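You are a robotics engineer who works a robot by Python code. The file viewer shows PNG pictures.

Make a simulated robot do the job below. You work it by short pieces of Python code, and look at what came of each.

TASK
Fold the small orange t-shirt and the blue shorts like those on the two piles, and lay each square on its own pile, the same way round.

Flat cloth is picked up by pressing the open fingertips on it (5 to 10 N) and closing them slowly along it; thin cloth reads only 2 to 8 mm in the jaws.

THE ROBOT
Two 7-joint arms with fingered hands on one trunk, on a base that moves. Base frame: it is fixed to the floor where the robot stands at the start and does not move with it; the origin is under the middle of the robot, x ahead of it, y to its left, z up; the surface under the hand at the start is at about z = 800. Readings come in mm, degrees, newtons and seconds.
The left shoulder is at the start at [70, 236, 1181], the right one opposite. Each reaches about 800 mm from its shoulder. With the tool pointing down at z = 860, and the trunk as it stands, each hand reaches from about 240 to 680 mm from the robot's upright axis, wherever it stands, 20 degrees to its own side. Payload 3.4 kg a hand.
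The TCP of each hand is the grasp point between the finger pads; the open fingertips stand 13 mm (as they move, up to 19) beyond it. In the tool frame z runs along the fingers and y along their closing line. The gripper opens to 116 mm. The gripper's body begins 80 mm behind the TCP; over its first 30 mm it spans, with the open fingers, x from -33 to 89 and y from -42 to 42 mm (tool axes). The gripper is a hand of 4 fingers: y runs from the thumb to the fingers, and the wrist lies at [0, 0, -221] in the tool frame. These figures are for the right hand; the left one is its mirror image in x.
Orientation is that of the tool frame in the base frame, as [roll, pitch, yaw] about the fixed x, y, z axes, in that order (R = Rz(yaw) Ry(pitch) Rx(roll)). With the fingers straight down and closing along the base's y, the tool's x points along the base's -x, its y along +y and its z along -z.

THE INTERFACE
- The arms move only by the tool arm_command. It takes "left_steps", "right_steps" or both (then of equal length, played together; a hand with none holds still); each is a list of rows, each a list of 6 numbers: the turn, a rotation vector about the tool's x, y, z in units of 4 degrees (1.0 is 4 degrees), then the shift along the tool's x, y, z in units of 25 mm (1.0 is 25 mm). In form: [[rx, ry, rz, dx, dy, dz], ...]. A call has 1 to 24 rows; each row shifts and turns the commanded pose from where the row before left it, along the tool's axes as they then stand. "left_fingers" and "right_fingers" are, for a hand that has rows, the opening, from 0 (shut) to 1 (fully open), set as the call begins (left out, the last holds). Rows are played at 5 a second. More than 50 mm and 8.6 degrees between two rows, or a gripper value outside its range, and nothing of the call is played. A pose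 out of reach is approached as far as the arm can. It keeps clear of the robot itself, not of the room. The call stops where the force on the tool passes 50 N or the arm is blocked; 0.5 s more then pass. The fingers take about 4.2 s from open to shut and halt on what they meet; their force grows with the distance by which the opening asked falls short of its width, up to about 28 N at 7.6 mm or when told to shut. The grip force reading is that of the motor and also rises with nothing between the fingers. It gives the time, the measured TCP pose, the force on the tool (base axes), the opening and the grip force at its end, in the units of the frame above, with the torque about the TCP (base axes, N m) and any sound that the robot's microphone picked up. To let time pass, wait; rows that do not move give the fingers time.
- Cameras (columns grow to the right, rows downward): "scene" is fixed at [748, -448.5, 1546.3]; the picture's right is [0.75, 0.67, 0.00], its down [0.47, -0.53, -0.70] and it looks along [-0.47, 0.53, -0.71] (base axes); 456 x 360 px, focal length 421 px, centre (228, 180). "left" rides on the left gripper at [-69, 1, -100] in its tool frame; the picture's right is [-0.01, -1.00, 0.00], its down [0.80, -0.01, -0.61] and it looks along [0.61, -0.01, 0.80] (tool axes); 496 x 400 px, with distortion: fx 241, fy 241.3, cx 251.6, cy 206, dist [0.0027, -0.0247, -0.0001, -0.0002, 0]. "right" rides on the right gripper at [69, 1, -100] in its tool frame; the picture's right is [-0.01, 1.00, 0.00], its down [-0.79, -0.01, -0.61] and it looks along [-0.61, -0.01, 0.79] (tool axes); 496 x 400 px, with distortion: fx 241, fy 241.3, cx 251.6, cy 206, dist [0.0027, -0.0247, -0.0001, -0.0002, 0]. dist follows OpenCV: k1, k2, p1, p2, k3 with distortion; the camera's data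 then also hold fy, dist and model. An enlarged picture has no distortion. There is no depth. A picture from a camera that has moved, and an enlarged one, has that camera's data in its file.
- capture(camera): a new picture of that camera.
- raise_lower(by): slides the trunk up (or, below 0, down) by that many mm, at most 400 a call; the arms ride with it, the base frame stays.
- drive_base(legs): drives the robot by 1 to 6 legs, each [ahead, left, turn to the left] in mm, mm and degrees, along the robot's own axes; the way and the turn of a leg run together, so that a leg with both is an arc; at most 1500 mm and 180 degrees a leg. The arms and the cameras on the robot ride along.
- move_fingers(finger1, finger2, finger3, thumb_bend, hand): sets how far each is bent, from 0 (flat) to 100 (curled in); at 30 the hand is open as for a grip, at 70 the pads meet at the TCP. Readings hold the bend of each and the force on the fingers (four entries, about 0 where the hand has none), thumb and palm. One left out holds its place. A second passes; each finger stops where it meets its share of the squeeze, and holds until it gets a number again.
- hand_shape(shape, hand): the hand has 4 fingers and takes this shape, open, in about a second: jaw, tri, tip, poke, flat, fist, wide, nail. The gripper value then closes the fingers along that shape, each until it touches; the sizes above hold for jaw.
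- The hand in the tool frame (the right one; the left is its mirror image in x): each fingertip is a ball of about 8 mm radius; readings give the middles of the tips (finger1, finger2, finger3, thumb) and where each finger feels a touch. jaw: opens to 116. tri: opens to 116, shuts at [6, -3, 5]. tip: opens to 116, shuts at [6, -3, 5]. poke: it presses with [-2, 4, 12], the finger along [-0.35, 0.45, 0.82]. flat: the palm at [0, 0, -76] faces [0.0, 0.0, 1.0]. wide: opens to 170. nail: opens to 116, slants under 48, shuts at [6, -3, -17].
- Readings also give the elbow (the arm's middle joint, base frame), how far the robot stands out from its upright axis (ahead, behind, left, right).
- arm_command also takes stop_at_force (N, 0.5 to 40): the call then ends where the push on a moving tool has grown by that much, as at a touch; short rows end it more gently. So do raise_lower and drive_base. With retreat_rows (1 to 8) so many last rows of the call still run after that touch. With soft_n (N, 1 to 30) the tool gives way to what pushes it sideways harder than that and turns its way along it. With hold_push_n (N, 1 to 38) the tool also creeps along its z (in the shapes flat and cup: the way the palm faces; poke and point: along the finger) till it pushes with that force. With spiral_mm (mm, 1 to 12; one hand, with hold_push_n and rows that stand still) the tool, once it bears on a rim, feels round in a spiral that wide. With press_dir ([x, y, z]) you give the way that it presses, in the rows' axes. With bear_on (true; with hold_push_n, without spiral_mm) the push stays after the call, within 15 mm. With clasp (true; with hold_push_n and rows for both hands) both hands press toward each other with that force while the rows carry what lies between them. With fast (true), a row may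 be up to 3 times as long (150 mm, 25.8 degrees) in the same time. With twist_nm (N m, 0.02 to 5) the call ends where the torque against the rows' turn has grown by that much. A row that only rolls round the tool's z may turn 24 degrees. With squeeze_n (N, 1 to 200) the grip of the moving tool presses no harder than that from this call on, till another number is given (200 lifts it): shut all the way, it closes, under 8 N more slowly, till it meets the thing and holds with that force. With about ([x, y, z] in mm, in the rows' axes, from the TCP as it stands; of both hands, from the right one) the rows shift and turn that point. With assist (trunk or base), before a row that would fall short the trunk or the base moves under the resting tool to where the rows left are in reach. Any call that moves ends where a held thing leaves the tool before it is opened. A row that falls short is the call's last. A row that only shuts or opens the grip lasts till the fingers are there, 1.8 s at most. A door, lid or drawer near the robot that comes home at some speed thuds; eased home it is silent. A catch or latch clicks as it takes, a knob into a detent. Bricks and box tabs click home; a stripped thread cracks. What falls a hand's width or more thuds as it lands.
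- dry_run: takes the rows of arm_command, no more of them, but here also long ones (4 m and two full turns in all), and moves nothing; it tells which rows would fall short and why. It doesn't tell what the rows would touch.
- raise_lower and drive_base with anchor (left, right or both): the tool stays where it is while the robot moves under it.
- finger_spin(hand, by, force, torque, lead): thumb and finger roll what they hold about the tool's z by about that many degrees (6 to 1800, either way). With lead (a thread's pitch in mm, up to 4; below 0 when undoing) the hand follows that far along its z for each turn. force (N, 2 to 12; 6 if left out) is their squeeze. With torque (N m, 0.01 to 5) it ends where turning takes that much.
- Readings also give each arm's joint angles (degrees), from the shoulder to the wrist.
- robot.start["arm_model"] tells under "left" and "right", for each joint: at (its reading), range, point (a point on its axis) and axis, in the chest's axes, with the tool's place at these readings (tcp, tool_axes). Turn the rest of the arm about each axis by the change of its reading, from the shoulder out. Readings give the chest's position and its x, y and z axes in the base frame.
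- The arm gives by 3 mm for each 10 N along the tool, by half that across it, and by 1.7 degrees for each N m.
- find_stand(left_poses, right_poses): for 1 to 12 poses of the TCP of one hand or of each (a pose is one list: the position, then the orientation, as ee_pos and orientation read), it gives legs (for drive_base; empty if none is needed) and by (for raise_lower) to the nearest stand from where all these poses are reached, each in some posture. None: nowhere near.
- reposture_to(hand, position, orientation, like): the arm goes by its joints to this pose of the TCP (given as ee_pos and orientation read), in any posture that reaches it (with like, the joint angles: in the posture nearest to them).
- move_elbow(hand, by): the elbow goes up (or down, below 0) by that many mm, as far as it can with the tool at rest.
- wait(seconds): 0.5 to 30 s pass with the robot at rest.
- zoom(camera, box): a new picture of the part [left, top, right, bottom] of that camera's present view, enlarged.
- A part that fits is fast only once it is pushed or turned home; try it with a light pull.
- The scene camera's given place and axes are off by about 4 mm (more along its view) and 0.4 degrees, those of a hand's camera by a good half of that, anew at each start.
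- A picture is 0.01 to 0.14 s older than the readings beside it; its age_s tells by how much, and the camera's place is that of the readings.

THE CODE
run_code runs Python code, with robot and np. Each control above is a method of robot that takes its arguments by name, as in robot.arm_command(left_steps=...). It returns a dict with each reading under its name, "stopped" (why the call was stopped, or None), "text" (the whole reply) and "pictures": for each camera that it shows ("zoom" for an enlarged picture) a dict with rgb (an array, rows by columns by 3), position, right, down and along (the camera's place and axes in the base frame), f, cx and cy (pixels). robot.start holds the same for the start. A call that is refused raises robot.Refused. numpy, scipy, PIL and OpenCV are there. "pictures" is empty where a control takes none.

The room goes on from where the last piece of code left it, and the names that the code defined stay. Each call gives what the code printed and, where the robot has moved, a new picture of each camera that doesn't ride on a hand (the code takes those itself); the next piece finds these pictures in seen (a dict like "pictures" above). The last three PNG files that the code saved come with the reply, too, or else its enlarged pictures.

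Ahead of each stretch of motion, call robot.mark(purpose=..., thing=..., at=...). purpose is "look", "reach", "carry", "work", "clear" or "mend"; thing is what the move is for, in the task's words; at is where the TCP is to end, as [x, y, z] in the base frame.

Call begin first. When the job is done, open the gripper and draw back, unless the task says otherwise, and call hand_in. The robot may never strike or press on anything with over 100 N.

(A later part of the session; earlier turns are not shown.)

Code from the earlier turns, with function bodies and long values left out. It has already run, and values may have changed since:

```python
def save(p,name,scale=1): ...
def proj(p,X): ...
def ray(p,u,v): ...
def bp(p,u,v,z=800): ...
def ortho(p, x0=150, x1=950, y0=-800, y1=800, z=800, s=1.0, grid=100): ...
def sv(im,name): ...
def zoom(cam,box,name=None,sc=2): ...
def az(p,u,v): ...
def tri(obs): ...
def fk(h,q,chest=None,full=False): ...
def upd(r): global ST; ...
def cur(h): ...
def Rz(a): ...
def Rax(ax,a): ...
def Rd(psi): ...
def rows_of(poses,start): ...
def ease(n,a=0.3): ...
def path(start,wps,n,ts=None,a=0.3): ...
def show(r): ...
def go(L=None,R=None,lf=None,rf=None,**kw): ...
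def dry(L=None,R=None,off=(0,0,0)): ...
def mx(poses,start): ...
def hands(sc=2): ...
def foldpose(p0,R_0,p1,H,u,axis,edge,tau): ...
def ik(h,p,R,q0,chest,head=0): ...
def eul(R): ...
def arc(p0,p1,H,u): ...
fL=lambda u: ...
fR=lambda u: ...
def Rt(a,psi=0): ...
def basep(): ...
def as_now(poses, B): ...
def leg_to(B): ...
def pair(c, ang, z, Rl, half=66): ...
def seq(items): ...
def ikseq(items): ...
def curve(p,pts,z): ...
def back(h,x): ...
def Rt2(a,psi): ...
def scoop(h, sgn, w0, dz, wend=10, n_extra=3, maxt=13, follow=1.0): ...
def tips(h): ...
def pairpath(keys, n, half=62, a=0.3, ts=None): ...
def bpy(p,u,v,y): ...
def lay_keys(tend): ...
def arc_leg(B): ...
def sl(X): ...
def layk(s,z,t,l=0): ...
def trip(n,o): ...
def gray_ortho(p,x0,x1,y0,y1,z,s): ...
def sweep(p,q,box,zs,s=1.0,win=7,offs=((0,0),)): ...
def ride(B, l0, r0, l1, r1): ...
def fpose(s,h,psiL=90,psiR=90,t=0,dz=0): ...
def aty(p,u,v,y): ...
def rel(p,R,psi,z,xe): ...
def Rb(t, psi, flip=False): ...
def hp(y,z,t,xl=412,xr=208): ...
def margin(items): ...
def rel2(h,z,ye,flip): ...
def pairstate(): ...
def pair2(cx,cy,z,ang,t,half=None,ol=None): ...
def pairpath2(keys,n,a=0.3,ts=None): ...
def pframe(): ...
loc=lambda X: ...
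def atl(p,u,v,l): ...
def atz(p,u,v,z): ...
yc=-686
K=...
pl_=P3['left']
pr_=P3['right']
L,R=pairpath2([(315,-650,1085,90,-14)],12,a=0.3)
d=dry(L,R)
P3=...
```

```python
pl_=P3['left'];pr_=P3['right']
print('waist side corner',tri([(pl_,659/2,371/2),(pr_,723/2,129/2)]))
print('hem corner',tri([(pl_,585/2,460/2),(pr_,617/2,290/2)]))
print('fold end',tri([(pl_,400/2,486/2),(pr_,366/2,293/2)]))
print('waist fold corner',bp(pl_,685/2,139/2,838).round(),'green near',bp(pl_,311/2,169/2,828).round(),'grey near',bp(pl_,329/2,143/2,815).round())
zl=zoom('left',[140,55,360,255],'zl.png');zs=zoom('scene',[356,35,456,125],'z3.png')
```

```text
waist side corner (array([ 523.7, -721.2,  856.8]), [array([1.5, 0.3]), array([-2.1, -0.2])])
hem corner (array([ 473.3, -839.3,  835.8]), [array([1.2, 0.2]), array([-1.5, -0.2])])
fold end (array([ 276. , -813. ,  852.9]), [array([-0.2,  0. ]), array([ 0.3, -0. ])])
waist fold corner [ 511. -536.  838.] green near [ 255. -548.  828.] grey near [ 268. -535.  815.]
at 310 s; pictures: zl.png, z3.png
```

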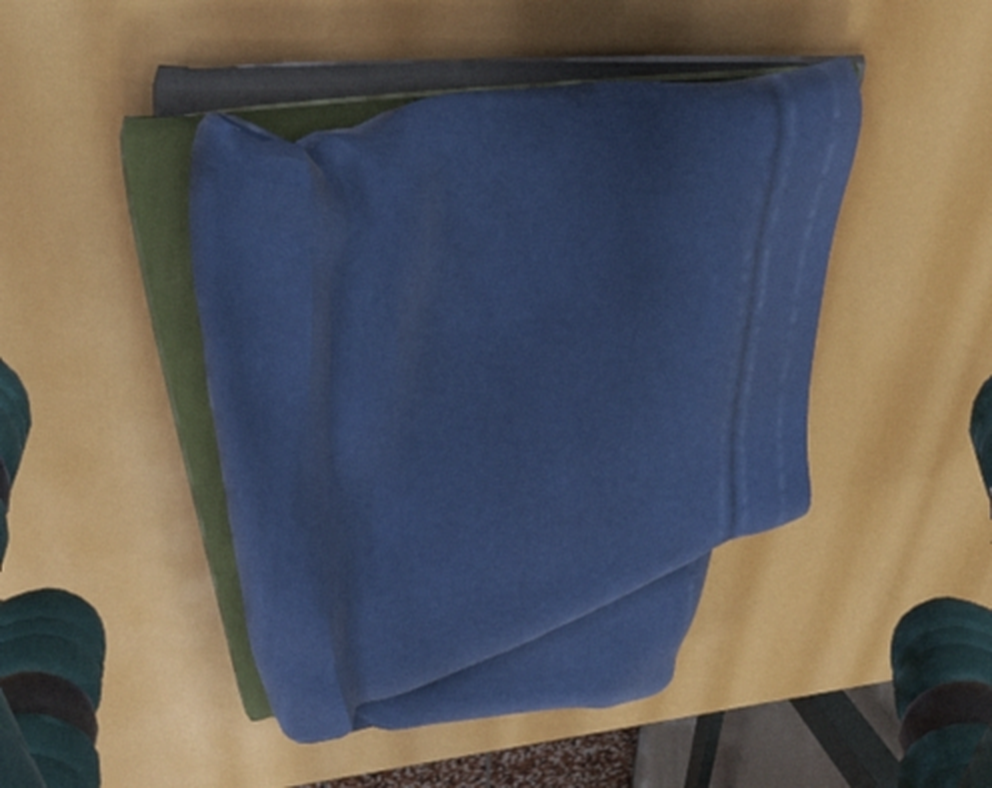

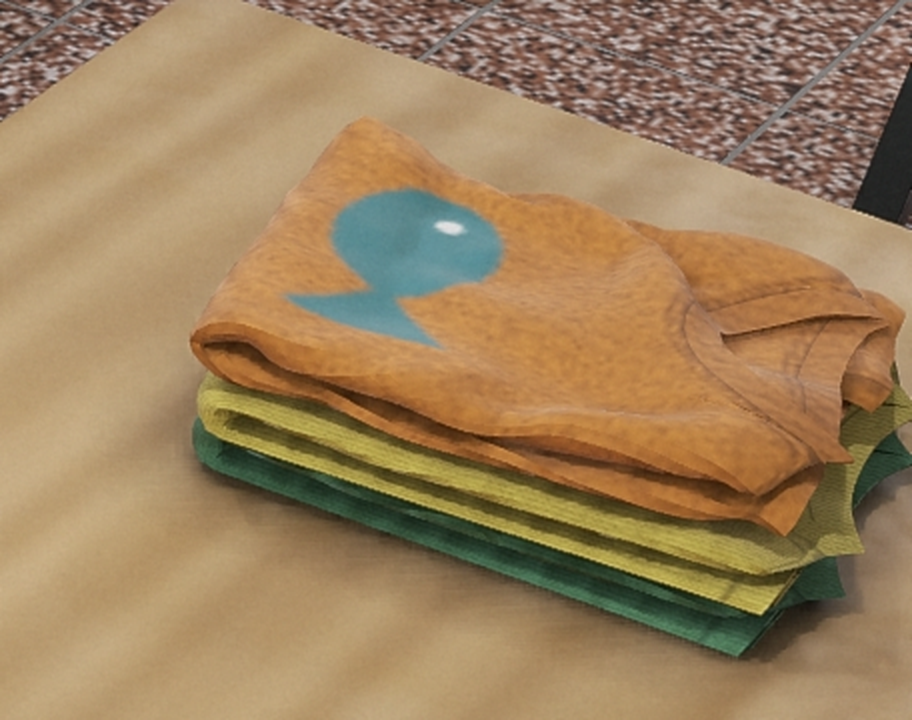

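Request:
hand_in()

```text
Handed in.
```

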